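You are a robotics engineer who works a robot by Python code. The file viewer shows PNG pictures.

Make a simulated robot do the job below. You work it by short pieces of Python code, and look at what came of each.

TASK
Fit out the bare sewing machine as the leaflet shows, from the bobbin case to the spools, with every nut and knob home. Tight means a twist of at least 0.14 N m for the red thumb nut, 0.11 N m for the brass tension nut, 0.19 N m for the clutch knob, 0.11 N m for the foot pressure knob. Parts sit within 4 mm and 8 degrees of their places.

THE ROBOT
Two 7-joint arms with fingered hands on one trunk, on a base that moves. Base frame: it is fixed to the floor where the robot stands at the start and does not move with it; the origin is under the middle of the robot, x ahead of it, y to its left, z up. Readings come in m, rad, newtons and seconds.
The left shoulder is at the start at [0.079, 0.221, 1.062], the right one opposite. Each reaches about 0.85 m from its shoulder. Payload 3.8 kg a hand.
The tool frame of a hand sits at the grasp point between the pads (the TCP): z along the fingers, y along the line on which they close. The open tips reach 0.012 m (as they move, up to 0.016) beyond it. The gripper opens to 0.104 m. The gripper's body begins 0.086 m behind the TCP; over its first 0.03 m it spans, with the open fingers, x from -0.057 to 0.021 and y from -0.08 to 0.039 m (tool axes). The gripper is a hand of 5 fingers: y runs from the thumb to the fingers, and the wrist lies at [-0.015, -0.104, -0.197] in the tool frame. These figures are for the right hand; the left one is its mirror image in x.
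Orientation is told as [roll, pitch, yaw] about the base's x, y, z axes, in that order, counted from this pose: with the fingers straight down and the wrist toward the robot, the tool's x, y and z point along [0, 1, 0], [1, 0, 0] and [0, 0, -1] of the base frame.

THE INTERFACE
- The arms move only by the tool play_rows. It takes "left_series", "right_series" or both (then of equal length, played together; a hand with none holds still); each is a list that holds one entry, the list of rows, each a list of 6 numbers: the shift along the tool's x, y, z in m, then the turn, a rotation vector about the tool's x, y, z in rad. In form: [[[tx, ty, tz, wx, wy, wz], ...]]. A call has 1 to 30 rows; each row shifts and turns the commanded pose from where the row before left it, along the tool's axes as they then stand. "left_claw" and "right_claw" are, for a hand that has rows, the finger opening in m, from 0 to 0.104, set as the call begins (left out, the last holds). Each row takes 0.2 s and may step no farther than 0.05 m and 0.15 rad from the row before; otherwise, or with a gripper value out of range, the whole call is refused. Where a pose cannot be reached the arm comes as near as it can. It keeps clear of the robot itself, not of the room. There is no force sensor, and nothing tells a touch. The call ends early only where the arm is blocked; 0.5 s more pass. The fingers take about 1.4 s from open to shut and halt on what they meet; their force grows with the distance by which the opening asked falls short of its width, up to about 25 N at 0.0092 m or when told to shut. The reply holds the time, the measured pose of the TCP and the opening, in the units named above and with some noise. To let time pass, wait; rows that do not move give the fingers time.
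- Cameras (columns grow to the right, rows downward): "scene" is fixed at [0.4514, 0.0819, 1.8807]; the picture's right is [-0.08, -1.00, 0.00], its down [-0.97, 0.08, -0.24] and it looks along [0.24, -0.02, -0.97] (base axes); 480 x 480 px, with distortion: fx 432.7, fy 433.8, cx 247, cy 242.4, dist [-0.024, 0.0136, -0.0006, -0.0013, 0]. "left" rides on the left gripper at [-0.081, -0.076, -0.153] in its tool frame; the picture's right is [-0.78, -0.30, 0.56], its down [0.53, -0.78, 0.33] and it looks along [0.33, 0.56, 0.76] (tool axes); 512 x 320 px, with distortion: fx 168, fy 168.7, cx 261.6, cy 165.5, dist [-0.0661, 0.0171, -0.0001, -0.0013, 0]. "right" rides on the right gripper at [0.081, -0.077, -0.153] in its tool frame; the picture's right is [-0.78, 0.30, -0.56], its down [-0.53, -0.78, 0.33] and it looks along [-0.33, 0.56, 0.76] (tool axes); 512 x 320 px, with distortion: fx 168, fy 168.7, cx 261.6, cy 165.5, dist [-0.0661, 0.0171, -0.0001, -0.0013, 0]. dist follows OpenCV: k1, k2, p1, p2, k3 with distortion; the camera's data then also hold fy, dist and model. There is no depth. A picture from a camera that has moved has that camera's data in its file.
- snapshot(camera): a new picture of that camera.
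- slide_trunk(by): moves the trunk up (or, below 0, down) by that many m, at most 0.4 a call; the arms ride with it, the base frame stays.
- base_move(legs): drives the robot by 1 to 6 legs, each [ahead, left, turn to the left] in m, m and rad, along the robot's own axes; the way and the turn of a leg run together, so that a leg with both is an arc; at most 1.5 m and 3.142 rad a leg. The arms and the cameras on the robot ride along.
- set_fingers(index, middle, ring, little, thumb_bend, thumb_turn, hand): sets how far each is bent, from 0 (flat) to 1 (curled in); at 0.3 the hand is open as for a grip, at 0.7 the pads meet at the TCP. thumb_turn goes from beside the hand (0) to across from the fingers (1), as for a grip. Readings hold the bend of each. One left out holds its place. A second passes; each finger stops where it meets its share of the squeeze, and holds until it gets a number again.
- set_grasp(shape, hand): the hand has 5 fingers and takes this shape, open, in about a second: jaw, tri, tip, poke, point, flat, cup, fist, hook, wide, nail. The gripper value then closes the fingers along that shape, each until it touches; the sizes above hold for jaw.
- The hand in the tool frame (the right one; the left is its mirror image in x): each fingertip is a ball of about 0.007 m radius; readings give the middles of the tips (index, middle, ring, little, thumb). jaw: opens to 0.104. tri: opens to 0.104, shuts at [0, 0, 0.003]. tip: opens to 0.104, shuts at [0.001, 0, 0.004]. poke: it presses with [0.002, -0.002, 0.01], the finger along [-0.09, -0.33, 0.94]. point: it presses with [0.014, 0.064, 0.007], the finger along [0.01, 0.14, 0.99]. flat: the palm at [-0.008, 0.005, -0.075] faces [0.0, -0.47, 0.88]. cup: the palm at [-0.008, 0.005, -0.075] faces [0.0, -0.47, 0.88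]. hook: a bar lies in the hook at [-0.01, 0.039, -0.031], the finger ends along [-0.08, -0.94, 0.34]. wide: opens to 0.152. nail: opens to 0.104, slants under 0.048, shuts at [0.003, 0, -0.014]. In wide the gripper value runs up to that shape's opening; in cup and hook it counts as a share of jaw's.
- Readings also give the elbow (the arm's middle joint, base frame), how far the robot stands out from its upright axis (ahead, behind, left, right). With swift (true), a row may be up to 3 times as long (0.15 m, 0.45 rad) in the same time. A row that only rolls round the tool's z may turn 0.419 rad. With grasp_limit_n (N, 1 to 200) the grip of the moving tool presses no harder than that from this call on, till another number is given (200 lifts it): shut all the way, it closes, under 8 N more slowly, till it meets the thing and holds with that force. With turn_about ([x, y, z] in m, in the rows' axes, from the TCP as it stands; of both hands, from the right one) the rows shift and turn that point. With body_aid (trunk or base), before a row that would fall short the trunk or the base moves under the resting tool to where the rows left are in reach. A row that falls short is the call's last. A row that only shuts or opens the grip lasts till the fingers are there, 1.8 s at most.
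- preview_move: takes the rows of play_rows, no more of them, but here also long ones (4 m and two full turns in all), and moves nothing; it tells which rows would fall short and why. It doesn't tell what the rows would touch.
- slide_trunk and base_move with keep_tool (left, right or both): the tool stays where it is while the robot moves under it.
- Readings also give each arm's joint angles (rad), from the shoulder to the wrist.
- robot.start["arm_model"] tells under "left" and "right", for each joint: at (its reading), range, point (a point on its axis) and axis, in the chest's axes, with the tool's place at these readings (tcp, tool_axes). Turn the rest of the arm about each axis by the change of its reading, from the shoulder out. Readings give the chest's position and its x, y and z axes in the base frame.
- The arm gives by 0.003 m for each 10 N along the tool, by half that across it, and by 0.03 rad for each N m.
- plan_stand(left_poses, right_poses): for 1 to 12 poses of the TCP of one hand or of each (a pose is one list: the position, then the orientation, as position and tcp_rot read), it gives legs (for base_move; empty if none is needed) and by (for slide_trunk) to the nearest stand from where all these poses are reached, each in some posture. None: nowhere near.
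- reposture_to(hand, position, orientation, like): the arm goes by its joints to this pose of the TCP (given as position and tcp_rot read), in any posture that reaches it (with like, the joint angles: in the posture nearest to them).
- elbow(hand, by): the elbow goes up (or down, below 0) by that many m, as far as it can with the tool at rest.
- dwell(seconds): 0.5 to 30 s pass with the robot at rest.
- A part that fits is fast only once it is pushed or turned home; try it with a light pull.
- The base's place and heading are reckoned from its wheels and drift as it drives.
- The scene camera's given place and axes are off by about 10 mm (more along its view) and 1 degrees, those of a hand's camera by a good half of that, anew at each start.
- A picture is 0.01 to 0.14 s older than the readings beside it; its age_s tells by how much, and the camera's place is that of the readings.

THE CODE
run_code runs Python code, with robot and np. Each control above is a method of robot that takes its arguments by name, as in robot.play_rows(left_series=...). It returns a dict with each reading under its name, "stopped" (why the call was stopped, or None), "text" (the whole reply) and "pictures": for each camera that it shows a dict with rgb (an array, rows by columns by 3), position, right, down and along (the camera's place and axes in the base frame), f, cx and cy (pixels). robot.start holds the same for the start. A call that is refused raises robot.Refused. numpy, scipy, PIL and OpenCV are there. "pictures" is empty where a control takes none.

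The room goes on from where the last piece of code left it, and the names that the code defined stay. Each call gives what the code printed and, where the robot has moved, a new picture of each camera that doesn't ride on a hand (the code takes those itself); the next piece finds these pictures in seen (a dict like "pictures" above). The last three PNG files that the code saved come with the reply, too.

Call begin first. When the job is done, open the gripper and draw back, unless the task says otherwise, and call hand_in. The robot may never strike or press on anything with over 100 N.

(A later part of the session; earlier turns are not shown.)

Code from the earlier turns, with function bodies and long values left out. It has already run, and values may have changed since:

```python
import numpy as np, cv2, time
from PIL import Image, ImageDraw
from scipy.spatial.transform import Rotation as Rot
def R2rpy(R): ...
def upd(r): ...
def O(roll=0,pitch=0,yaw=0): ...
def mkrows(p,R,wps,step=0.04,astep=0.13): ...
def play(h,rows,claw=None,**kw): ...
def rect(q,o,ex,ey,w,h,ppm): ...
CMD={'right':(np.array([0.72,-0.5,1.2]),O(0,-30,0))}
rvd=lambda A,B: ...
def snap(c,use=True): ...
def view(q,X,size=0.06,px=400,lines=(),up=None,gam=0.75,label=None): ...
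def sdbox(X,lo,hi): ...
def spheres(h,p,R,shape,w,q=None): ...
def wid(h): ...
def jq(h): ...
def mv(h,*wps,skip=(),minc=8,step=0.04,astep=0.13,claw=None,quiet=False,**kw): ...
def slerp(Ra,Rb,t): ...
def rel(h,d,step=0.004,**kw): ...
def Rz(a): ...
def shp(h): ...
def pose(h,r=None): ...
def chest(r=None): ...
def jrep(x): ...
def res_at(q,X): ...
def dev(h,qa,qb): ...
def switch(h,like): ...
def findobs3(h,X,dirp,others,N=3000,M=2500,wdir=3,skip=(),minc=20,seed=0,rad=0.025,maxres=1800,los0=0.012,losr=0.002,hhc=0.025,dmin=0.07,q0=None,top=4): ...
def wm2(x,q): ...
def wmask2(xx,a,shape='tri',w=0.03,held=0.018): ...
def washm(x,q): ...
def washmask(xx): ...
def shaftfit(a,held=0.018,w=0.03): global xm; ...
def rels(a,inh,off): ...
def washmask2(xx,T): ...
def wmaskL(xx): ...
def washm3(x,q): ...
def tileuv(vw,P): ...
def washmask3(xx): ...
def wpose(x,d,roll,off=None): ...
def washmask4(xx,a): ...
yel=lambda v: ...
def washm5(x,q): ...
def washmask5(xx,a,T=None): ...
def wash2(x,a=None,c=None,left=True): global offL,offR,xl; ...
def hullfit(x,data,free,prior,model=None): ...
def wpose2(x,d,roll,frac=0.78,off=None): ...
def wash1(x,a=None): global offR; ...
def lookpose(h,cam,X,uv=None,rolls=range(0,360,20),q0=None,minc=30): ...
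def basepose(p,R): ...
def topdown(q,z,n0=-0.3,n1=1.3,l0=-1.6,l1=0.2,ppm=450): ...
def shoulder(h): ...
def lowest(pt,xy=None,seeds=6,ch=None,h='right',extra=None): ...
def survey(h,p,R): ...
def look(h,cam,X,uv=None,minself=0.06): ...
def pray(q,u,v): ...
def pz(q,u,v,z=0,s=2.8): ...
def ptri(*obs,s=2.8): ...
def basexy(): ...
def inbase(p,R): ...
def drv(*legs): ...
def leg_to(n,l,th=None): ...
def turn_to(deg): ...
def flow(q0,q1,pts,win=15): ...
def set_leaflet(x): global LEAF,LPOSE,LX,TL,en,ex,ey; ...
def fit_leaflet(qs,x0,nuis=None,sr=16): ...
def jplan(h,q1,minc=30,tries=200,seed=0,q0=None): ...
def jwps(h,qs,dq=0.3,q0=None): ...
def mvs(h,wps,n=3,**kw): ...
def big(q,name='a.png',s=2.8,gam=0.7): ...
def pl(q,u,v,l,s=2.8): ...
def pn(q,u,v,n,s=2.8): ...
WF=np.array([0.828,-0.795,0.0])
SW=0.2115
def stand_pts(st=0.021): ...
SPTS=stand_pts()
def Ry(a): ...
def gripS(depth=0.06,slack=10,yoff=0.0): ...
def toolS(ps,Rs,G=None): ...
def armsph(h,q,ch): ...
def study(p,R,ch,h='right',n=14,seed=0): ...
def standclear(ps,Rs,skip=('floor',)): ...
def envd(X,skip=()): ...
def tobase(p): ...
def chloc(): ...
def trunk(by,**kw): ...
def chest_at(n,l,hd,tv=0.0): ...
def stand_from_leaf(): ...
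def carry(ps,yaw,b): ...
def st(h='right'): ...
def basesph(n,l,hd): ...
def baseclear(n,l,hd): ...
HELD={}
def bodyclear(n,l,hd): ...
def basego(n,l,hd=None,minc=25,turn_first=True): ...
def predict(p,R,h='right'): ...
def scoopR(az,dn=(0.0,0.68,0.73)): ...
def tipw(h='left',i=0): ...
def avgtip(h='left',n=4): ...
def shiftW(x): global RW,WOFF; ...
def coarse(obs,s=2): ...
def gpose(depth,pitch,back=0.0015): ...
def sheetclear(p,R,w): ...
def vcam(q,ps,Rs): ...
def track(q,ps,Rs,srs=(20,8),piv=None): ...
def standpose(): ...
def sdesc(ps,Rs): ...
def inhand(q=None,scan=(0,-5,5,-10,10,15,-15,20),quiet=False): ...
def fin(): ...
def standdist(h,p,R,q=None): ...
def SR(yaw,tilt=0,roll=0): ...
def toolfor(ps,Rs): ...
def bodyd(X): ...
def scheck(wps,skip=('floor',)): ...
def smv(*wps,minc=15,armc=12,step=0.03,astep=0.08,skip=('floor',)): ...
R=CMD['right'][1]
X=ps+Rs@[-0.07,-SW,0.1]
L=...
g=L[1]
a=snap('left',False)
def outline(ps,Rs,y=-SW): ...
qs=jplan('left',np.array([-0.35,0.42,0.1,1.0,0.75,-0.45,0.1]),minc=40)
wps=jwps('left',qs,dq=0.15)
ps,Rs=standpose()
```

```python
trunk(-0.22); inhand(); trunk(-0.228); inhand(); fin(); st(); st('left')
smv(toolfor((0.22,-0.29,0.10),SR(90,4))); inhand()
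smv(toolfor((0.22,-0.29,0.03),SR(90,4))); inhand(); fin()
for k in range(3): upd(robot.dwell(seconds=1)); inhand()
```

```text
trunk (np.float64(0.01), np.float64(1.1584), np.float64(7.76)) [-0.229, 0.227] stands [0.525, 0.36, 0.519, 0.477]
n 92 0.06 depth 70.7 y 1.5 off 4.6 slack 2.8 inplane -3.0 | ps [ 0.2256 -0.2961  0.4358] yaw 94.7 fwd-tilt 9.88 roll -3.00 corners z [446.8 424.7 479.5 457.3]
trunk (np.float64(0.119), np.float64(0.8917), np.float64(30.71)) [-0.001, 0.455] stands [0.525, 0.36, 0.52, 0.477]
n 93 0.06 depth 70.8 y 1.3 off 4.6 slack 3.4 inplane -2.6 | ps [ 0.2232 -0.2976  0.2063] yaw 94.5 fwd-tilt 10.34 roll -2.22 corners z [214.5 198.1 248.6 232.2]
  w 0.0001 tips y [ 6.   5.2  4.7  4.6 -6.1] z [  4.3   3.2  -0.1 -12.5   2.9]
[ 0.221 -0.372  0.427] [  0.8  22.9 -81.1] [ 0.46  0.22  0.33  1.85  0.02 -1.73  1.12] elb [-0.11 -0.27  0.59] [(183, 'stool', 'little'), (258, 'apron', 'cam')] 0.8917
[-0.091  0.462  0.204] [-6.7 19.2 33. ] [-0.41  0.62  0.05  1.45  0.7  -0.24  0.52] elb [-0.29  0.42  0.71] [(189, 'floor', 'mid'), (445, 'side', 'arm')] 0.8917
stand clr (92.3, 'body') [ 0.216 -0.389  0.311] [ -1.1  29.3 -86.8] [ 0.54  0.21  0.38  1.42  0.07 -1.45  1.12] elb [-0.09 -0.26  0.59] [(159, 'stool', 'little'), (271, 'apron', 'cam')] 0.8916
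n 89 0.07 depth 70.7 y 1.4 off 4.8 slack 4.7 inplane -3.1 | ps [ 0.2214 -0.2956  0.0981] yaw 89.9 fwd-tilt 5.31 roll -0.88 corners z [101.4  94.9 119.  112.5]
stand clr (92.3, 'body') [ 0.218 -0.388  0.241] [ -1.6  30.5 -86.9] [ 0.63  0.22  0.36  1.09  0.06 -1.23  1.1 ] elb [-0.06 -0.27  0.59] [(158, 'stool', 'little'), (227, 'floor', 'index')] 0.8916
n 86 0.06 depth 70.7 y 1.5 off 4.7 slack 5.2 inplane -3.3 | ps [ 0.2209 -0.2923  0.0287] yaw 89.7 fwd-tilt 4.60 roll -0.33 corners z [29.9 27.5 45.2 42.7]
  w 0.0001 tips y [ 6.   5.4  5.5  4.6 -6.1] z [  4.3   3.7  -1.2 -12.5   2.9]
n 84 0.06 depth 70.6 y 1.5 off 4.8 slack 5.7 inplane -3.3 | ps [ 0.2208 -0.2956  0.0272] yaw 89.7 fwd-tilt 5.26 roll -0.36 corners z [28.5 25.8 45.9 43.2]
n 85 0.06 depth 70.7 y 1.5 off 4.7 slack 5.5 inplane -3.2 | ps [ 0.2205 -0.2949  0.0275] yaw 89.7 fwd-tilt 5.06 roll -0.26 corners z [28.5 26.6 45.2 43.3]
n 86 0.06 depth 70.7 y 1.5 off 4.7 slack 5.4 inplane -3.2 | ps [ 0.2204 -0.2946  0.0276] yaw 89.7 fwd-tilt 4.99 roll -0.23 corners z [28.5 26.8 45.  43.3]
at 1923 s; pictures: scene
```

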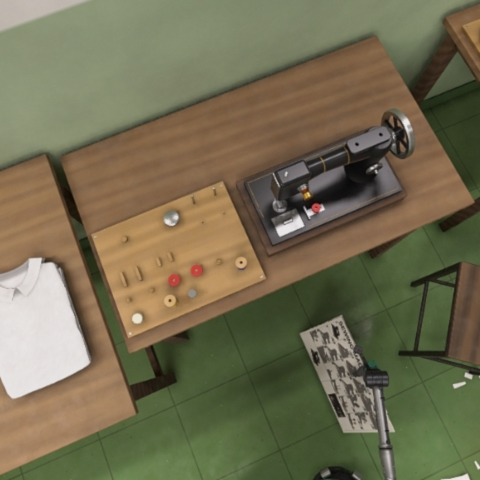

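```python
rel('right',(0,0,-0.019),step=0.006); inhand()
for k in range(8):
    rel('right',(0,0,-0.0015),step=0.002); print('cmd z %.4f'%CMD['right'][0][2],'%.4f'%pose('right')[0][2],end=' '); inhand()
```

```text
n 85 0.06 depth 70.6 y 1.5 off 4.8 slack 5.8 inplane -3.3 | ps [ 0.2199 -0.2955  0.0077] yaw 89.7 fwd-tilt 5.39 roll -0.38 corners z [ 9.1  6.3 27.  24.2]
cmd z 0.2207 0.2204 n 85 0.06 depth 70.6 y 1.5 off 4.7 slack 5.3 inplane -3.2 | ps [ 0.2197 -0.2941  0.0077] yaw 89.6 fwd-tilt 4.91 roll -0.20 corners z [ 8.4  6.9 24.7 23.2]
cmd z 0.2192 0.2179 n 86 0.07 depth 70.6 y 1.5 off 4.8 slack 5.8 inplane -3.1 | ps [ 0.2197 -0.2955  0.0054] yaw 89.7 fwd-tilt 5.30 roll -0.18 corners z [ 6.1  4.8 23.6 22.3]
cmd z 0.2177 0.2156 n 89 0.06 depth 70.7 y 1.3 off 4.8 slack 5.6 inplane -2.9 | ps [ 0.2194 -0.2948  0.0033] yaw 89.1 fwd-tilt 5.17 roll 0.24 corners z [ 2.4  4.2 19.6 21.4]
cmd z 0.2162 0.2140 n 87 0.07 depth 70.7 y 1.3 off 4.8 slack 5.9 inplane -3.0 | ps [ 0.2193 -0.2973  0.0002] yaw 89.1 fwd-tilt 5.51 roll 0.16 corners z [-0.4  0.7 17.8 19. ]
cmd z 0.2147 0.2132 n 89 0.06 depth 70.7 y 1.3 off 4.8 slack 5.4 inplane -3.1 | ps [ 0.2198 -0.2942  0.0014] yaw 89.0 fwd-tilt 4.91 roll 0.06 corners z [ 1.2  1.6 17.5 17.9]
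cmd z 0.2132 0.2126 n 90 0.06 depth 70.7 y 1.4 off 4.8 slack 5.0 inplane -3.2 | ps [ 0.22   -0.2947  0.0003] yaw 89.0 fwd-tilt 4.52 roll 0.08 corners z [-0.   0.6 15.  15.6]
cmd z 0.2117 0.2105 n 89 0.06 depth 70.9 y 1.3 off 4.8 slack 4.1 inplane -3.3 | ps [ 0.2184 -0.2911  0.0006] yaw 88.8 fwd-tilt 3.61 roll 0.05 corners z [ 0.4  0.8 12.4 12.7]
cmd z 0.2102 0.2094 n 94 0.07 depth 71.1 y 1.3 off 4.8 slack 3.9 inplane -3.3 | ps [ 0.2191 -0.2907  0.0006] yaw 88.9 fwd-tilt 3.41 roll 0.05 corners z [ 0.4  0.8 11.7 12.1]
at 1930 s; pictures: scene
```

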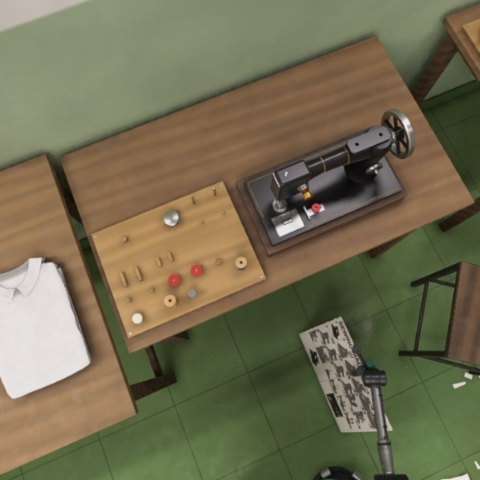

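```python
rel('right',(0,0,0.0015))
for k in range(5):
    rel('right',(0,0.006,0),step=0.003); print(pose('right')[0].round(4),end=' '); inhand()
fin()
```

```text
[ 0.2171 -0.3869  0.2117] n 90 0.06 depth 71.2 y 1.2 off 4.8 slack 5.0 inplane -3.1 | ps [ 0.219  -0.2902  0.0003] yaw 88.9 fwd-tilt 4.55 roll 0.14 corners z [-0.2  0.9 14.9 15.9]
[ 0.2165 -0.3801  0.2136] n 86 0.06 depth 71.5 y 1.2 off 4.7 slack 6.3 inplane -3.0 | ps [ 0.2185 -0.2895  0.0005] yaw 88.9 fwd-tilt 5.71 roll 0.19 corners z [-0.2  1.2 18.7 20.1]
[ 0.2178 -0.3755  0.2151] n 81 0.06 depth 71.8 y 1.1 off 4.6 slack 7.6 inplane -2.9 | ps [ 0.2198 -0.2894  0.0007] yaw 89.0 fwd-tilt 7.13 roll 0.09 corners z [ 0.4  1.  23.9 24.6]
[ 0.2184 -0.3705  0.2169] n 76 0.06 depth 72.2 y 1.0 off 4.5 slack 8.9 inplane -2.7 | ps [ 0.2198 -0.2891  0.0003] yaw 88.9 fwd-tilt 8.52 roll 0.15 corners z [-0.3  0.8 27.9 29. ]
[ 0.2176 -0.3653  0.2182] n 69 0.07 depth 72.2 y 0.9 off 4.6 slack 9.9 inplane -2.6 | ps [ 0.219  -0.2896  0.0005] yaw 88.9 fwd-tilt 9.68 roll 0.21 corners z [-0.2  1.3 31.7 33.3]
  w 0.0001 tips y [ 5.9  5.4  4.   4.6 -6.7] z [  3.8   3.3  -0.9 -12.5   2.6]
at 1934 s; pictures: scene
```

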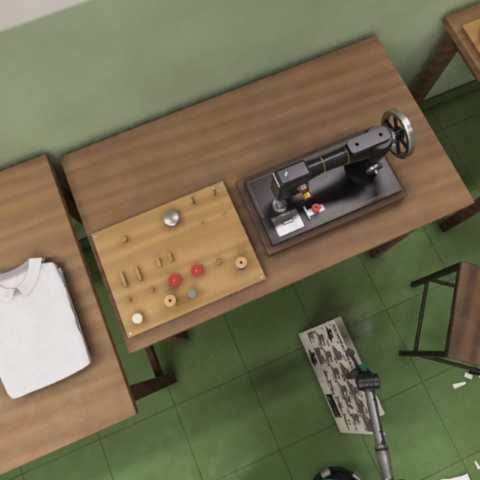

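```python
rel('right',(0,-0.02,0.004),step=0.004); rel('right',(0,-0.005,0.008),step=0.004); inhand(); fin()
def hover(psxy,yaw,tilt,zfar=0.0015,roll=0.4,step=0.003,n=1,quiet=False):
    "put the stand's front edge at psxy with its far corner zfar above the floor, from the tracked pose"
    for k in range(n):
        Rs=SR(yaw,tilt,roll); ps=np.r_[psxy,zfar+SW*np.sin(np.radians(roll))]; p1,R1=toolfor(ps,Rs)
        pm,Rm=TRK; dR=R1@Rm.T; p,R=CMD['right']; p2=p+(p1-pm); R2=dR@R
        play('right',mkrows(p,R,[(p2,R2)],step,0.015)); CMD['right']=(p2,R2); look(quiet)
def look(quiet=False):
    global TRK
    q,ps,Rs=inhand(quiet=quiet); TRK=(q['vp'],q['vR']); return q,ps,Rs
look(); hover((0.22,-0.30),90,4,zfar=0.008,n=2); hover((0.22,-0.30),90,4,zfar=0.002)
for k in range(1,6): hover((0.22,-0.30+0.008*k),90,4)
```

```text
n 87 0.08 depth 70.8 y 1.6 off 4.9 slack 6.6 inplane -2.3 | ps [ 0.2161 -0.2927  0.0086] yaw 88.7 fwd-tilt 5.82 roll 1.13 corners z [ 4.4 12.8 23.7 32. ]
  w 0.0001 tips y [ 6.4  5.4  4.3  4.6 -5.8] z [  3.9   3.3  -0.1 -12.5   2.5]
n 87 0.07 depth 70.8 y 1.6 off 4.9 slack 6.6 inplane -2.3 | ps [ 0.2161 -0.2927  0.0086] yaw 88.7 fwd-tilt 5.82 roll 1.13 corners z [ 4.4 12.8 23.7 32. ]
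n 88 0.08 depth 70.7 y 1.7 off 5.0 slack 7.0 inplane -1.4 | ps [ 0.2176 -0.3021  0.0086] yaw 89.8 fwd-tilt 4.56 roll 1.47 corners z [ 3.1 14.  18.2 29.1]
n 83 0.08 depth 70.5 y 2.0 off 4.7 slack 6.9 inplane -3.1 | ps [ 0.2258 -0.299   0.0103] yaw 90.8 fwd-tilt 3.78 roll -1.73 corners z [16.7  4.  29.3 16.5]
n 78 0.05 depth 70.5 y 2.0 off 4.7 slack 6.9 inplane -2.9 | ps [ 0.2203 -0.3001  0.0027] yaw 90.2 fwd-tilt 4.16 roll 0.42 corners z [ 1.1  4.2 14.9 18. ]
n 89 0.07 depth 70.8 y 1.3 off 5.0 slack 6.3 inplane -3.3 | ps [ 0.2191 -0.2898  0.0034] yaw 87.9 fwd-tilt 3.22 roll 1.05 corners z [-0.5  7.2 10.2 17.9]
n 92 0.07 depth 70.7 y 1.2 off 5.1 slack 6.1 inplane -3.0 | ps [ 0.2203 -0.2831  0.0042] yaw 89.3 fwd-tilt 3.92 roll 1.00 corners z [ 0.5  7.9 13.5 20.9]
n 87 0.06 depth 70.7 y 1.2 off 5.0 slack 6.6 inplane -2.8 | ps [ 0.2191 -0.2786  0.0027] yaw 90.6 fwd-tilt 4.45 roll 0.43 corners z [ 1.1  4.3 15.9 19.1]
n 91 0.06 depth 70.7 y 1.2 off 5.1 slack 6.3 inplane -2.9 | ps [ 0.2203 -0.2661  0.0034] yaw 89.4 fwd-tilt 3.53 roll 0.69 corners z [ 0.8  5.9 12.5 17.6]
n 88 0.07 depth 70.8 y 1.0 off 5.1 slack 6.3 inplane -2.4 | ps [ 0.2173 -0.2595  0.0035] yaw 90.2 fwd-tilt 4.00 roll 0.80 corners z [ 0.6  6.5 13.8 19.7]
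at 1945 s; pictures: scene
```

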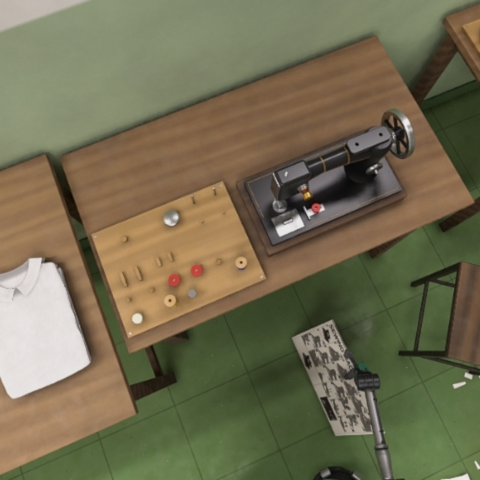

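```python
rel('right',(0,0,0.03),step=0.006); smv(toolfor((0.2,-0.30,0.25),SR(92,8))); look()
trunk(0.2); look()
def sbase(ps,yaw,tilt,b=(0.289,-0.363,-15)):
    Rb=Rz(np.radians(b[2])); return toolfor(*inbase(Rb.T@(np.array(ps)-[b[0],b[1],0]),Rb.T@SR(yaw,tilt)))
smv(toolfor((0.15,-0.36,0.53),SR(98,8)),sbase((0.42,-0.85,0.53),90,8),sbase((0.30,-0.86,0.53),90,8)); look(); st('left')
```

```text
stand clr (74.9, 'body') [ 0.2   -0.385  0.466] [  0.5  28.3 -81. ] [ 0.44  0.32  0.41  1.93  0.21 -1.87  1.1 ] elb [-0.12 -0.29  0.6 ] [(173, 'stool', 'little'), (263, 'table', 'cam')] 0.8912
n 93 0.06 depth 70.7 y 1.0 off 5.2 slack 5.6 inplane -3.6 | ps [ 0.203  -0.2982  0.2512] yaw 91.3 fwd-tilt 6.87 roll -1.22 corners z [255.7 246.7 278.4 269.4]
trunk (np.float64(0.022), np.float64(1.125), np.float64(10.0)) [-0.201, 0.255] stands [0.507, 0.36, 0.519, 0.494]
n 96 0.07 depth 70.2 y 1.3 off 6.3 slack 4.4 inplane -2.1 | ps [ 0.1963 -0.2951  0.4495] yaw 85.3 fwd-tilt 6.22 roll 3.39 corners z [436.9 462.  457.5 482.5]
stand clr (118.3, 'stool') [-0.112 -0.524  0.75 ] [  3.4  25.5 -59.3] [-0.28  0.21  1.17  2.04  0.56 -1.78  0.18] elb [-0.33 -0.28  0.86] [(376, 'stool', 'index'), (615, 'table', 'cam')] 1.1271
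n 105 0.06 depth 69.6 y 2.3 off 5.8 slack 3.5 inplane -2.9 | ps [-0.1305 -0.4411  0.5321] yaw 108.4 fwd-tilt 7.29 roll -1.80 corners z [538.8 525.5 562.9 549.6]
[-0.092  0.462  0.402] [-6.8 19.2 33. ] [-0.36  0.6  -0.11  1.14  0.76 -0.31  0.42] elb [-0.31  0.41  0.9 ] [(387, 'floor', 'mid'), (462, 'side', 'cam')] 1.1271
at 1956 s; pictures: scene
```

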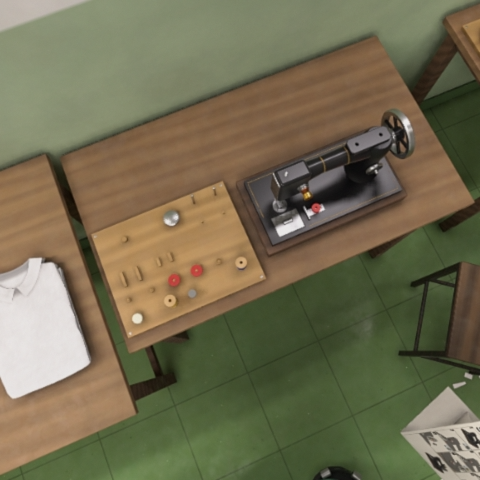

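```python
mv('left',(CMD['left'][0]+[-0.17,-0.01,0.0],CMD['left'][1]),quiet=True); st('left')
basego(0.12,-0.22,0); basego(0.27,-0.33,-15); c,ps,Rs=look(); st(); st('left'); big(c)
print(standclear(ps,Rs))
```

```text
[-0.262  0.452  0.402] [-6.8 19.  33. ] [-0.67  0.65 -0.25  1.14  0.88  0.08  0.44] elb [-0.37  0.42  0.94] [(387, 'floor', 'mid'), (603, 'side', 'arm')] 1.1271
base clr (64, 'stool:stand')
None [ 0.12  -0.221 -0.004]
base clr (62, 'stool')
None [ 0.115 -0.22  -0.26 ]
None [ 0.277 -0.33  -0.26 ]
n 103 0.06 depth 68.5 y 3.4 off 4.7 slack 4.0 inplane -2.0 | ps [ 0.2874 -0.8227  0.5315] yaw 94.7 fwd-tilt 7.83 roll -1.40 corners z [536.7 526.4 562.6 552.3]
[ 0.287 -0.907  0.75 ] [  3.4  25.7 -74. ] [-0.28  0.21  1.17  2.04  0.56 -1.78  0.18] elb [ 0.14 -0.62  0.86] [(211, 'tableR', 'cam'), (257, 'table', 'cam')] 1.1268
[0.389 0.076 0.402] [-6.7 19.1 18.3] [-0.67  0.65 -0.24  1.14  0.87  0.07  0.43] elb [0.28 0.07 0.94] [(88, 'sideleg', 'little'), (124, 'side', 'arm')] 1.1268
[(64.4, 'stool'), (90.9, 'legFR'), (91.8, 'table')]
at 1965 s; pictures: scene, a.png
```

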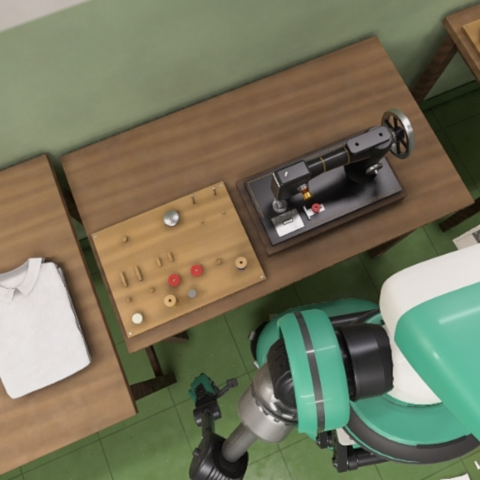

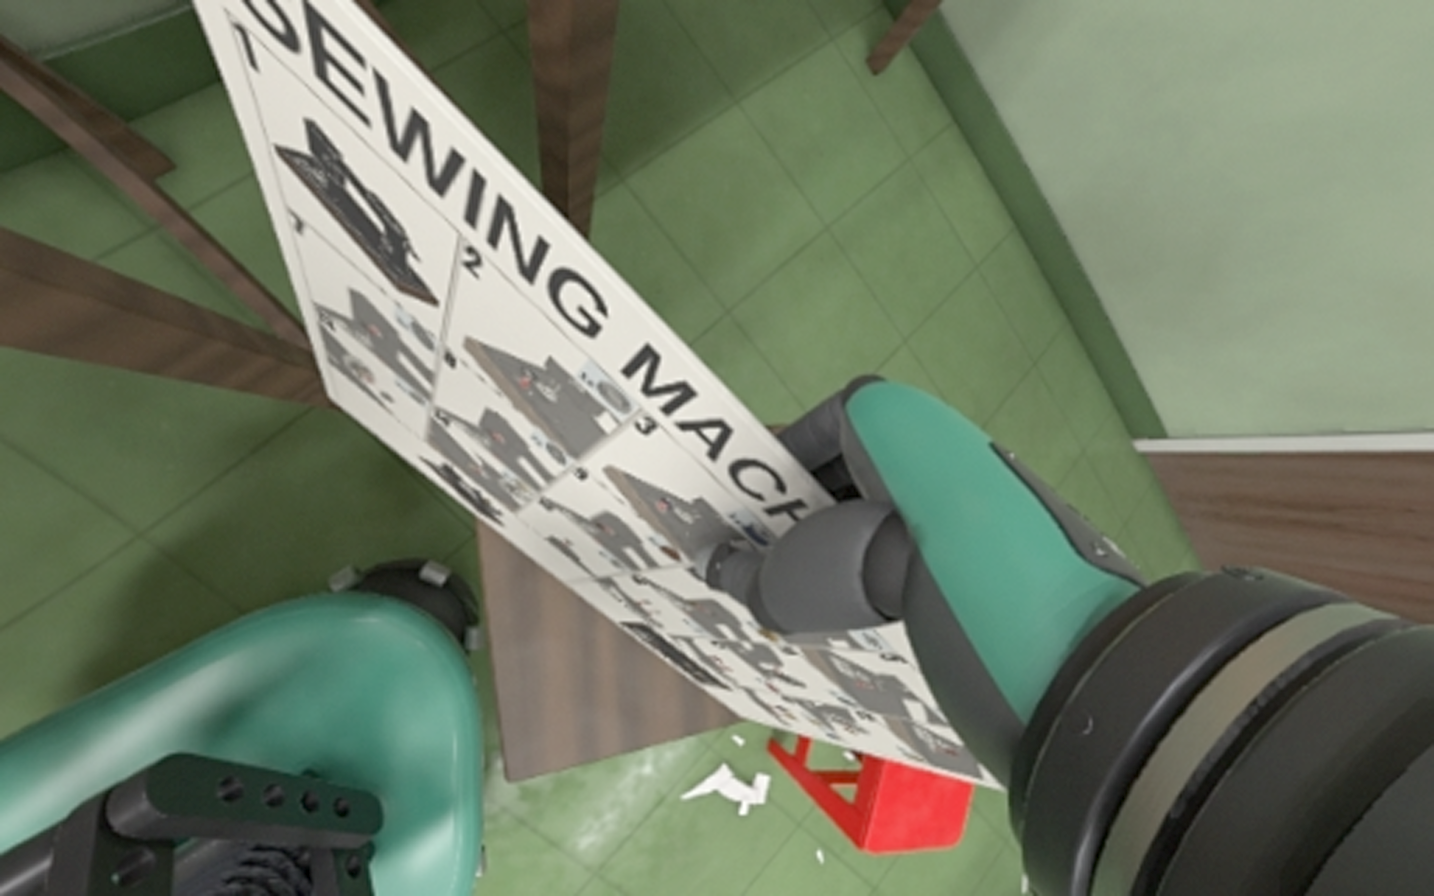

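```python
print('stool corner (0.169,-0.635)',pz(c,508,781,0.455),'rear leg (1.066,-0.776)',pz(c,175,168),'stool edge',pz(c,477,520,0.455))
print('front leg left edge', pn(c,0,345,0.584),pn(c,320,408,0.584))
```

```text
stool corner (0.169,-0.635) [ 0.1697 -0.6339  0.455 ] rear leg (1.066,-0.776) [ 1.0619 -0.7751  0.    ] stool edge [ 0.3662 -0.7921  0.455 ]
front leg left edge [ 0.584  -0.729   0.5889] [ 0.584  -0.7268  0.2702]
at 1965 s; pictures: none, as the robot has not moved
```

```python
basego(0.298,-0.362,-15,minc=18); look()
for n in (0.40,0.5,0.6,0.685):
    smv(toolfor((n,-0.838,0.525),SR(90,8)),minc=25); c,ps,Rs=look()
big(c); print(standclear(ps,Rs))
```

```text
base clr (53, 'stool')
None [ 0.296 -0.365 -0.261]
n 101 0.06 depth 68.6 y 0.9 off 4.6 slack 5.3 inplane 1.6 | ps [ 0.291  -0.8631  0.5296] yaw 95.1 fwd-tilt 9.97 roll 2.33 corners z [521.  538.2 553.9 571.1]
stand clr (53.8, 'legR2') [ 0.4   -0.923  0.743] [  6.5  26.9 -77.4] [-0.18  0.26  0.95  2.05  0.49 -1.79  0.47] elb [ 0.19 -0.67  0.86] [(117, 'tableR', 'index'), (178, 'legR2', 'index')] 1.1277
n 93 0.07 depth 68.9 y 1.3 off 4.4 slack 7.0 inplane -2.3 | ps [ 0.4186 -0.8415  0.5249] yaw 90.7 fwd-tilt 8.87 roll -5.22 corners z [544.1 505.7 573.4 534.9]
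stand clr (47.8, 'stool') [ 0.499 -0.922  0.742] [  1.   28.9 -81.8] [ 0.07  0.39  0.64  1.87  0.32 -1.87  0.67] elb [ 0.26 -0.71  0.86] [(59, 'tableR', 'palm'), (113, 'table', 'thumb')] 1.1278
n 94 0.08 depth 68.3 y 2.3 off 4.2 slack 6.6 inplane -2.4 | ps [ 0.5015 -0.8356  0.524 ] yaw 89.8 fwd-tilt 7.46 roll -0.14 corners z [524.5 523.5 549.2 548.1]
stand clr (57.0, 'legR2') [ 0.599 -0.923  0.743] [  0.6  28.6 -81.9] [ 0.36  0.42  0.4   1.63  0.23 -1.85  0.78] elb [ 0.33 -0.74  0.87] [(47, 'tableR', 'little'), (94, 'table', 'thumb')] 1.1277
n 88 0.07 depth 67.6 y 1.1 off 5.7 slack 7.9 inplane 1.8 | ps [ 0.5825 -0.8461  0.5212] yaw 88.9 fwd-tilt 9.83 roll 5.03 corners z [502.7 539.7 535.1 572.2]
stand clr (51.0, 'legR2') [ 0.686 -0.922  0.744] [  6.5  29.6 -77.1] [ 0.59  0.4   0.29  1.37  0.22 -1.73  0.78] elb [ 0.39 -0.74  0.89] [(45, 'tableR', 'little'), (94, 'table', 'thumb')] 1.1277
n 82 0.07 depth 68.0 y 0.2 off 4.5 slack 8.2 inplane -0.4 | ps [ 0.6935 -0.8365  0.5261] yaw 93.8 fwd-tilt 7.89 roll -4.00 corners z [540.8 511.3 566.9 537.4]
[(47.7, 'legR2'), (60.5, 'apronR'), (64.6, 'apron')]
at 1973 s; pictures: scene, a.png
```

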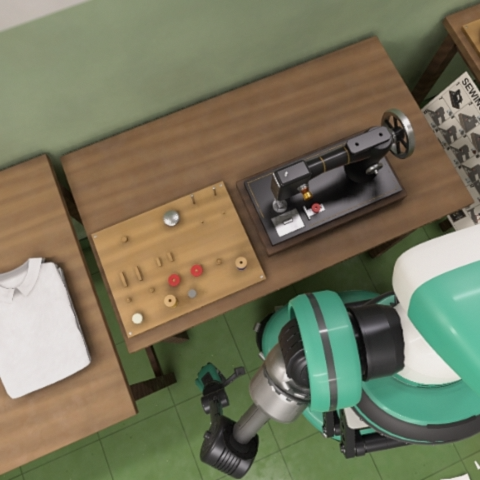

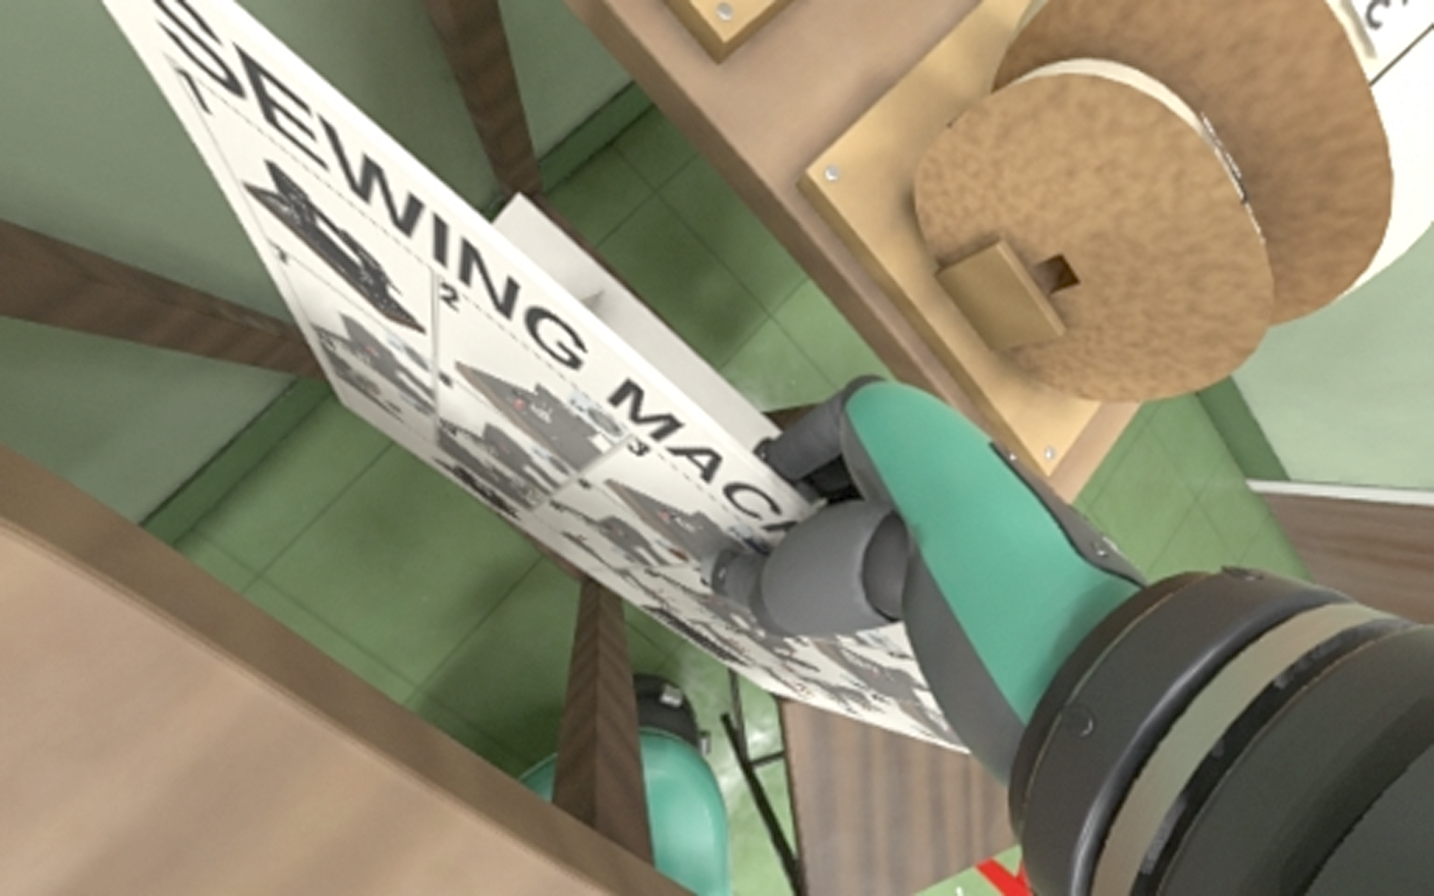

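```python
RP=O(0.5,29.5,-82.5); mv('right',((0.685,-0.928,0.743),RP),quiet=True,step=0.01,astep=0.02)
upd(robot.elbow(hand='right',by=0.05)); st(); look()
trunk(-0.1); st(); look(); upd(robot.elbow(hand='right',by=0.06)); st()
trunk(-0.1); st(); look(); upd(robot.elbow(hand='right',by=0.08)); st(); c,ps,Rs=look(); print(standclear(ps,Rs)); st('left')
```

```text
[ 0.685 -0.929  0.742] [  0.6  29.8 -82.4] [ 0.67  0.8  -0.26  1.28  0.71 -1.62  1.14] elb [ 0.36 -0.82  0.95] [(41, 'tableR', 'little'), (95, 'apronR', 'little')] 1.1259
n 73 0.07 depth 67.6 y 1.1 off 4.2 slack 7.8 inplane -3.3 | ps [ 0.6904 -0.8429  0.523 ] yaw 93.9 fwd-tilt 7.90 roll -2.77 corners z [533.3 512.8 559.4 538.9]
trunk (np.float64(0.0605), np.float64(1.0157), np.float64(18.73)) [-0.101, 0.355] stands [0.573, 0.382, 0.509, 0.531]
[ 0.685 -0.93   0.644] [  0.7  29.5 -82.5] [ 0.61  0.73  0.04  1.51  0.59 -1.77  1.08] elb [ 0.37 -0.81  0.8 ] [(42, 'tableR', 'little'), (69, 'table', 'arm')] 1.0157
n 86 0.08 depth 67.1 y 1.0 off 4.8 slack 7.7 inplane -0.9 | ps [ 0.6812 -0.8459  0.4236] yaw 91.0 fwd-tilt 8.17 roll 0.96 corners z [420.1 427.2 447.1 454.2]
[ 0.686 -0.931  0.642] [  0.6  29.6 -82.3] [ 0.67  1.02 -0.29  1.51  0.93 -1.59  1.28] elb [ 0.35 -0.86  0.86] [(41, 'tableR', 'little'), (69, 'apronR', 'little')] 1.0163
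trunk (np.float64(0.1141), np.float64(0.8927), np.float64(30.6)) [-0.001, 0.455] stands [0.574, 0.382, 0.509, 0.536]
[ 0.686 -0.929  0.544] [  0.4  29.5 -82.5] [ 0.56  1.    0.09  1.75  0.89 -1.73  1.27] elb [ 0.35 -0.86  0.72] [(60, 'table', 'arm'), (63, 'tableR', 'palm')] 0.8927
n 91 0.07 depth 67.2 y 1.2 off 4.6 slack 7.6 inplane -1.0 | ps [ 0.6811 -0.8449  0.3233] yaw 89.9 fwd-tilt 8.22 roll 1.64 corners z [317.3 329.4 344.4 356.5]
[ 0.687 -0.929  0.543] [  0.5  29.9 -82.5] [ 0.6   1.33 -0.19  1.75  1.18 -1.47  1.42] elb [ 0.34 -0.9   0.8 ] [(64, 'tableR', 'palm'), (69, 'apronR', 'little')] 0.8924
n 94 0.07 depth 67.1 y 1.2 off 4.6 slack 7.2 inplane -0.7 | ps [ 0.6799 -0.8422  0.3232] yaw 89.6 fwd-tilt 7.43 roll 2.09 corners z [315.5 331.  340.1 355.5]
[(45.4, 'stool'), (53.5, 'legR2'), (66.3, 'legFR')]
[0.41  0.044 0.204] [-6.6 19.3 18.1] [-0.61  0.62 -0.11  1.26  0.61  0.2   0.65] elb [0.34 0.03 0.75] [(56, 'table', 'arm'), (65, 'board', 'arm')] 0.8924
at 1982 s; pictures: scene
```

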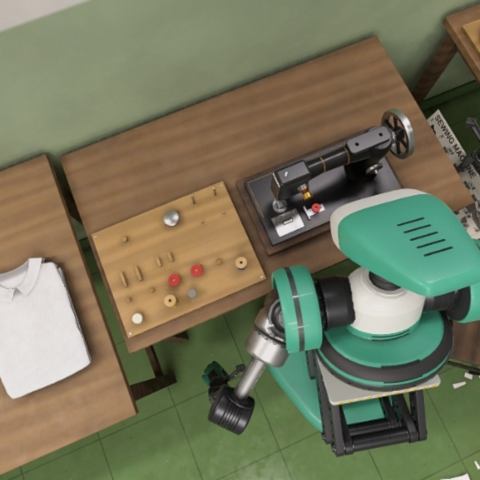

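```python
for z in (0.44,0.34,0.245):
    smv((np.array([0.683,-0.929,z]),RP),minc=20); look()
upd(robot.elbow(hand='right',by=0.04)); st()
c,ps,Rs=look(); big(c); print(standclear(ps,Rs))
```

```text
stand clr (42.8, 'stool') [ 0.684 -0.928  0.438] [  0.5  30.  -82.4] [ 0.61  1.13 -0.32  1.59  1.   -1.33  1.36] elb [ 0.35 -0.88  0.74] [(68, 'tableR', 'wrist'), (70, 'table', 'arm')] 0.8924
n 92 0.08 depth 67.2 y 1.3 off 4.6 slack 6.8 inplane -1.0 | ps [ 0.678  -0.8398  0.2201] yaw 89.3 fwd-tilt 6.99 roll 1.95 corners z [212.9 227.3 236.  250.4]
stand clr (43.8, 'stool') [ 0.682 -0.928  0.339] [  0.5  29.9 -82.4] [ 0.68  0.92 -0.43  1.31  0.85 -1.17  1.27] elb [ 0.38 -0.85  0.69] [(79, 'legR2', 'little'), (89, 'table', 'arm')] 0.8925
n 95 0.07 depth 67.1 y 1.2 off 4.6 slack 7.1 inplane -0.5 | ps [ 0.6752 -0.841   0.1197] yaw 89.0 fwd-tilt 7.33 roll 2.63 corners z [110.  129.4 134.2 153.6]
stand clr (41.7, 'stool') [ 0.684 -0.928  0.243] [  0.6  30.  -82.4] [ 0.83  0.68 -0.5   0.84  0.77 -0.95  1.09] elb [ 0.43 -0.81  0.65] [(62, 'legFR', 'arm'), (65, 'apron', 'arm')] 0.8925
n 97 0.08 depth 67.2 y 1.2 off 4.6 slack 7.2 inplane -0.6 | ps [ 0.6771 -0.841   0.0241] yaw 88.8 fwd-tilt 7.41 roll 2.52 corners z [14.8 33.4 39.3 57.9]
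[ 0.683 -0.928  0.243] [  0.5  29.9 -82.5] [ 1.06  0.84 -1.14  0.85  1.16 -0.79  1.25] elb [ 0.45 -0.84  0.69] [(58, 'table', 'arm'), (73, 'apron', 'arm')] 0.8913
n 104 0.06 depth 66.9 y 0.3 off 4.7 slack 5.0 inplane 0.6 | ps [ 0.6699 -0.8341  0.0263] yaw 86.2 fwd-tilt 5.77 roll 5.47 corners z [ 6.1 46.4 25.2 65.5]
[(35.6, 'stool'), (52.7, 'legFR'), (64.3, 'legR2')]
at 1987 s; pictures: scene, a.png
```

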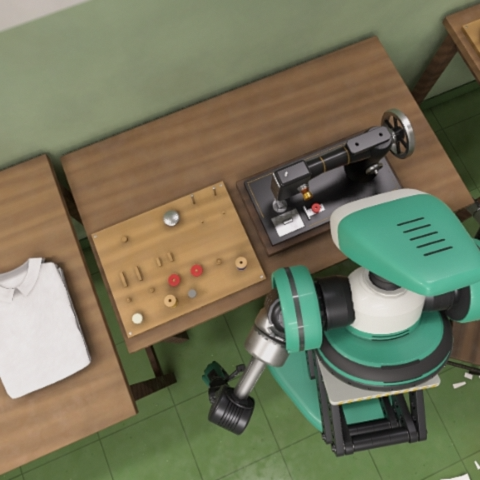

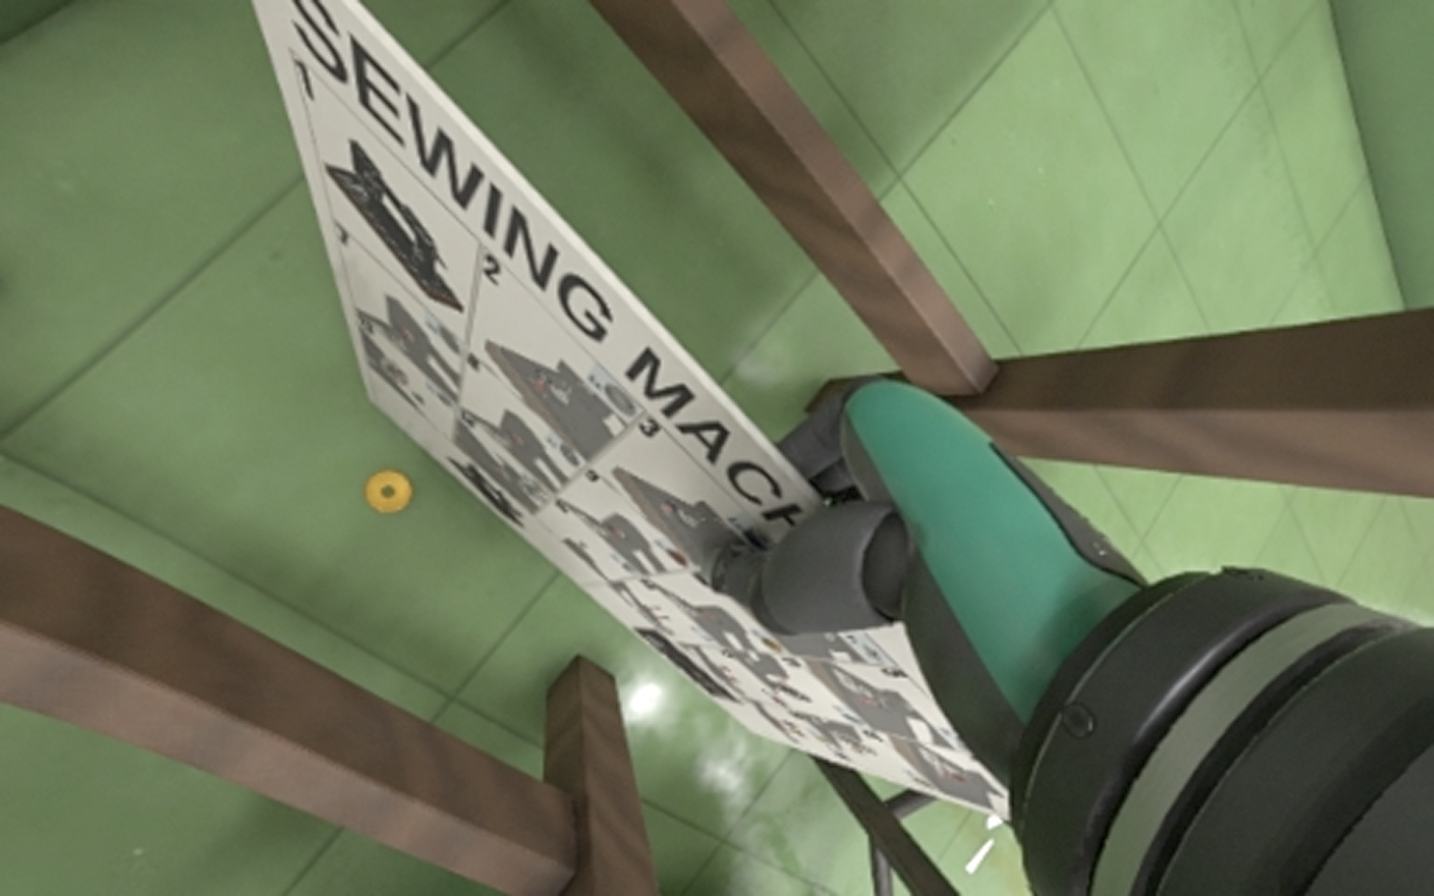

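```python
def findw(q,guess,z=0.002,r=0.045):
    im=rect(q,np.array([guess[0]+r,guess[1]+r,z]),np.array([0,-1.,0]),np.array([-1.,0,0]),2*r,2*r,2000).astype(float)
    m=((im[...,0]>1.08*im[...,1])&(im[...,0]-im[...,2]>0.45*im[...,0])&(im[...,0]>50)).astype(np.uint8)
    n,lab,stt,cen=cv2.connectedComponentsWithStats(m)
    if n<2: return None
    k=1+stt[1:,4].argmax(); pts=np.argwhere(lab==k)[:,::-1].astype(np.float32); (u,v),rad=cv2.minEnclosingCircle(pts)
    return np.array([guess[0]+r-v/2000,guess[1]+r-u/2000,z]),rad/2000
WP=findw(c,WF)[0]; print(findw(c,WF),'leg',pz(c,580,656),pz(c,614,678),pz(c,547,686))
def wlook():
    global WP
    q,ps,Rs=look(); f=findw(q,WP)
    if f is None: print('   washer not seen')
    else: WP=f[0]; s=Rs.T@(WP-ps); print('   washer',WP.round(4),'r %.1f'%(f[1]*1e3),'in stand frame',(s*1e3).round(1),'edge z there %.1f'%((ps+Rs@[0,s[1],0])[2]*1e3),standclear(ps,Rs)[:2])
    return q,ps,Rs
rel('right',(0.002,0,-0.018),step=0.003); wlook(); rel('right',(0,0,-0.005),step=0.002); wlook();
```

```text
(array([ 0.8254, -0.7982,  0.002 ]), 0.016627389907836913) leg [ 0.6188 -0.7697  0.    ] [ 0.5793 -0.7687  0.    ] [ 0.6253 -0.7325  0.    ]
n 88 0.07 depth 66.6 y 1.1 off 5.4 slack 8.1 inplane -1.5 | ps [ 0.6834 -0.8453  0.0045] yaw 90.1 fwd-tilt 8.24 roll 0.82 corners z [ 1.4  7.5 28.7 34.7]
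   washer [ 0.8257 -0.7982  0.002 ] r 16.6 in stand frame [  46.6 -142.3    6.3] edge z there 2.4 [(49.4, 'stool'), (49.8, 'legR2')]
n 97 0.07 depth 66.4 y 1.1 off 5.2 slack 4.8 inplane -1.8 | ps [ 0.6827 -0.832   0.0044] yaw 90.1 fwd-tilt 4.88 roll 0.93 corners z [ 1.   7.9 17.1 24. ]
   washer [ 0.8254 -0.7982  0.002 ] r 16.6 in stand frame [  33.7 -142.7    2.8] edge z there 2.1 [(48.2, 'stool'), (57.0, 'legFR')]
at 1990 s; pictures: scene
```

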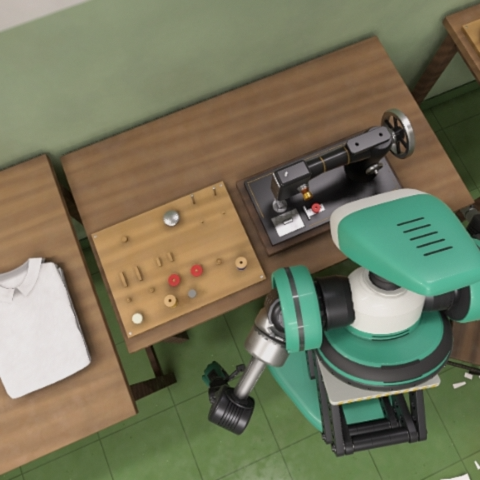

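```python
def hv(xy,yaw,tilt,zfar=0.001,roll=0.3):
    Rs=SR(yaw,tilt,roll); ps=np.r_[xy,zfar+SW*np.sin(np.radians(roll))]; p1,R1=toolfor(ps,Rs); pr=predict(p1,R1); assert pr[0]<1e-3 and pr[3][0][0]>10,pr
    hover(xy,yaw,tilt,zfar,roll,quiet=True); return wlook()
for xy,yaw in [((0.676,-0.826),92),((0.670,-0.821),95),((0.666,-0.815),97.5),((0.663,-0.808),99.5)]:
    c,ps,Rs=hv(xy,yaw,4)
st(); big(c);
```

```text
n 99 0.06 depth 66.4 y 0.4 off 4.8 slack 5.5 inplane -2.5 | ps [ 0.6784 -0.8277 -0.    ] yaw 90.5 fwd-tilt 4.75 roll 0.16 corners z [-0.6  0.6 15.1 16.3]
   washer [ 0.8249 -0.7982  0.002 ] r 16.6 in stand frame [  27.9 -146.7    4.8] edge z there -0.5 [(43.9, 'stool'), (53.2, 'legFR')]
n 93 0.07 depth 66.5 y 1.3 off 4.3 slack 6.1 inplane -2.1 | ps [ 0.671  -0.8236  0.0007] yaw 95.6 fwd-tilt 4.62 roll -0.07 corners z [ 0.9  0.4 16.2 15.7]
   washer [ 0.8244 -0.7932  0.002 ] r 16.7 in stand frame [  15.  -155.7    2.4] edge z there 0.9 [(38.0, 'stool'), (52.7, 'legFR')]
n 95 0.07 depth 66.5 y 0.9 off 4.6 slack 7.6 inplane -2.6 | ps [ 0.67   -0.8205 -0.0002] yaw 96.0 fwd-tilt 5.49 roll 0.09 corners z [-0.5  0.1 17.7 18.3]
   washer [ 0.8244 -0.7891  0.002 ] r 16.7 in stand frame [  14.9 -156.9    3.8] edge z there -0.4 [(36.9, 'stool'), (49.9, 'legFR')]
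n 90 0.06 depth 66.5 y 0.9 off 4.6 slack 8.3 inplane -2.8 | ps [ 0.6636 -0.8122  0.0012] yaw 99.6 fwd-tilt 5.01 roll 0.13 corners z [ 0.7  1.7 17.3 18.3]
   washer [ 0.8194 -0.7709  0.002 ] r 16.9 in stand frame [  14.6 -160.5    2.4] edge z there 0.8 [(33.7, 'stool'), (43.0, 'legFR')]
[ 0.68  -0.908  0.217] [  1.3  32.9 -70.4] [ 1.05  0.72 -1.09  0.66  1.25 -0.75  0.88] elb [ 0.46 -0.81  0.67] [(46, 'table', 'arm'), (52, 'apron', 'arm')] 0.8913
at 1996 s; pictures: scene, a.png
```

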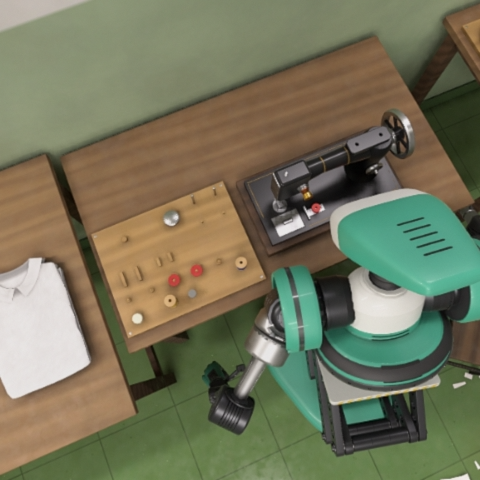

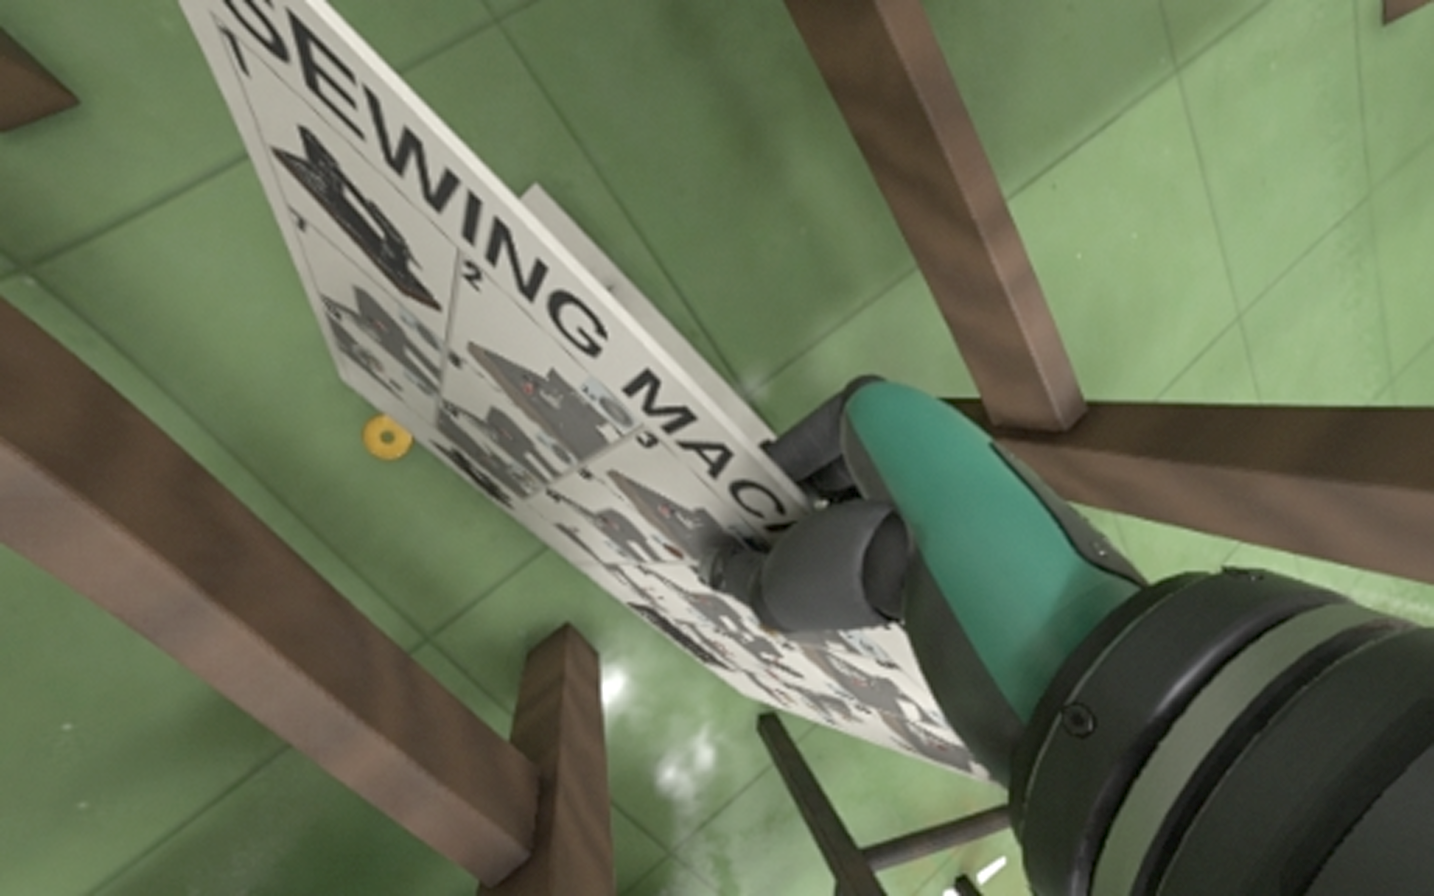

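```python
for xy,yaw,t in [((0.660,-0.801),101.5,4),((0.657,-0.793),103.5,4),((0.655,-0.786),105.5,3.5),((0.653,-0.779),107,3)]:
    c,ps,Rs=hv(xy,yaw,t,zfar=0.0015)
st(); big(c);
```

```text
n 88 0.06 depth 66.6 y 0.8 off 4.9 slack 9.2 inplane -3.1 | ps [ 0.661  -0.8015  0.002 ] yaw 101.0 fwd-tilt 4.43 roll 0.29 corners z [ 1.   3.1 15.6 17.8]
   washer [ 0.8172 -0.7562  0.002 ] r 16.6 in stand frame [  14.6 -161.9    1.9] edge z there 1.2 [(30.7, 'stool'), (32.6, 'legFR')]
n 85 0.08 depth 66.6 y 0.8 off 4.9 slack 9.2 inplane -2.8 | ps [ 0.6566 -0.7945  0.0028] yaw 103.3 fwd-tilt 4.12 roll 0.51 corners z [ 0.9  4.7 14.6 18.3]
   washer [ 0.8125 -0.7426  0.002 ] r 16.6 in stand frame [  14.7 -163.7    1.7] edge z there 1.3 [(25.3, 'legFR'), (28.3, 'stool')]
n 87 0.08 depth 66.7 y 0.8 off 4.8 slack 9.3 inplane -2.6 | ps [ 0.656  -0.787   0.0012] yaw 105.5 fwd-tilt 3.88 roll 0.15 corners z [ 0.7  1.8 13.5 14.6]
   washer [ 0.8092 -0.7293  0.002 ] r 16.6 in stand frame [  14.7 -163.1    2.2] edge z there 0.8 [(18.8, 'legFR'), (29.7, 'stool')]
n 104 0.06 depth 66.7 y 0.8 off 5.4 slack 7.8 inplane -3.6 | ps [ 0.6524 -0.7716  0.0067] yaw 103.8 fwd-tilt 0.79 roll 1.61 corners z [ 0.7 12.6  3.3 15.2]
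   washer [ 0.8028 -0.7131  0.002 ] r 17.0 in stand frame [  20.9 -160.1    0.1] edge z there 2.2 [(3.3, 'legFR'), (27.2, 'stool')]
[ 0.686 -0.879  0.215] [  1.9  36.6 -62.1] [ 1.06  0.67 -1.08  0.65  1.29 -0.79  0.72] elb [ 0.47 -0.81  0.67] [(39, 'apron', 'arm'), (39, 'legFR', 'arm')] 0.8913
at 2000 s; pictures: scene, a.png
```

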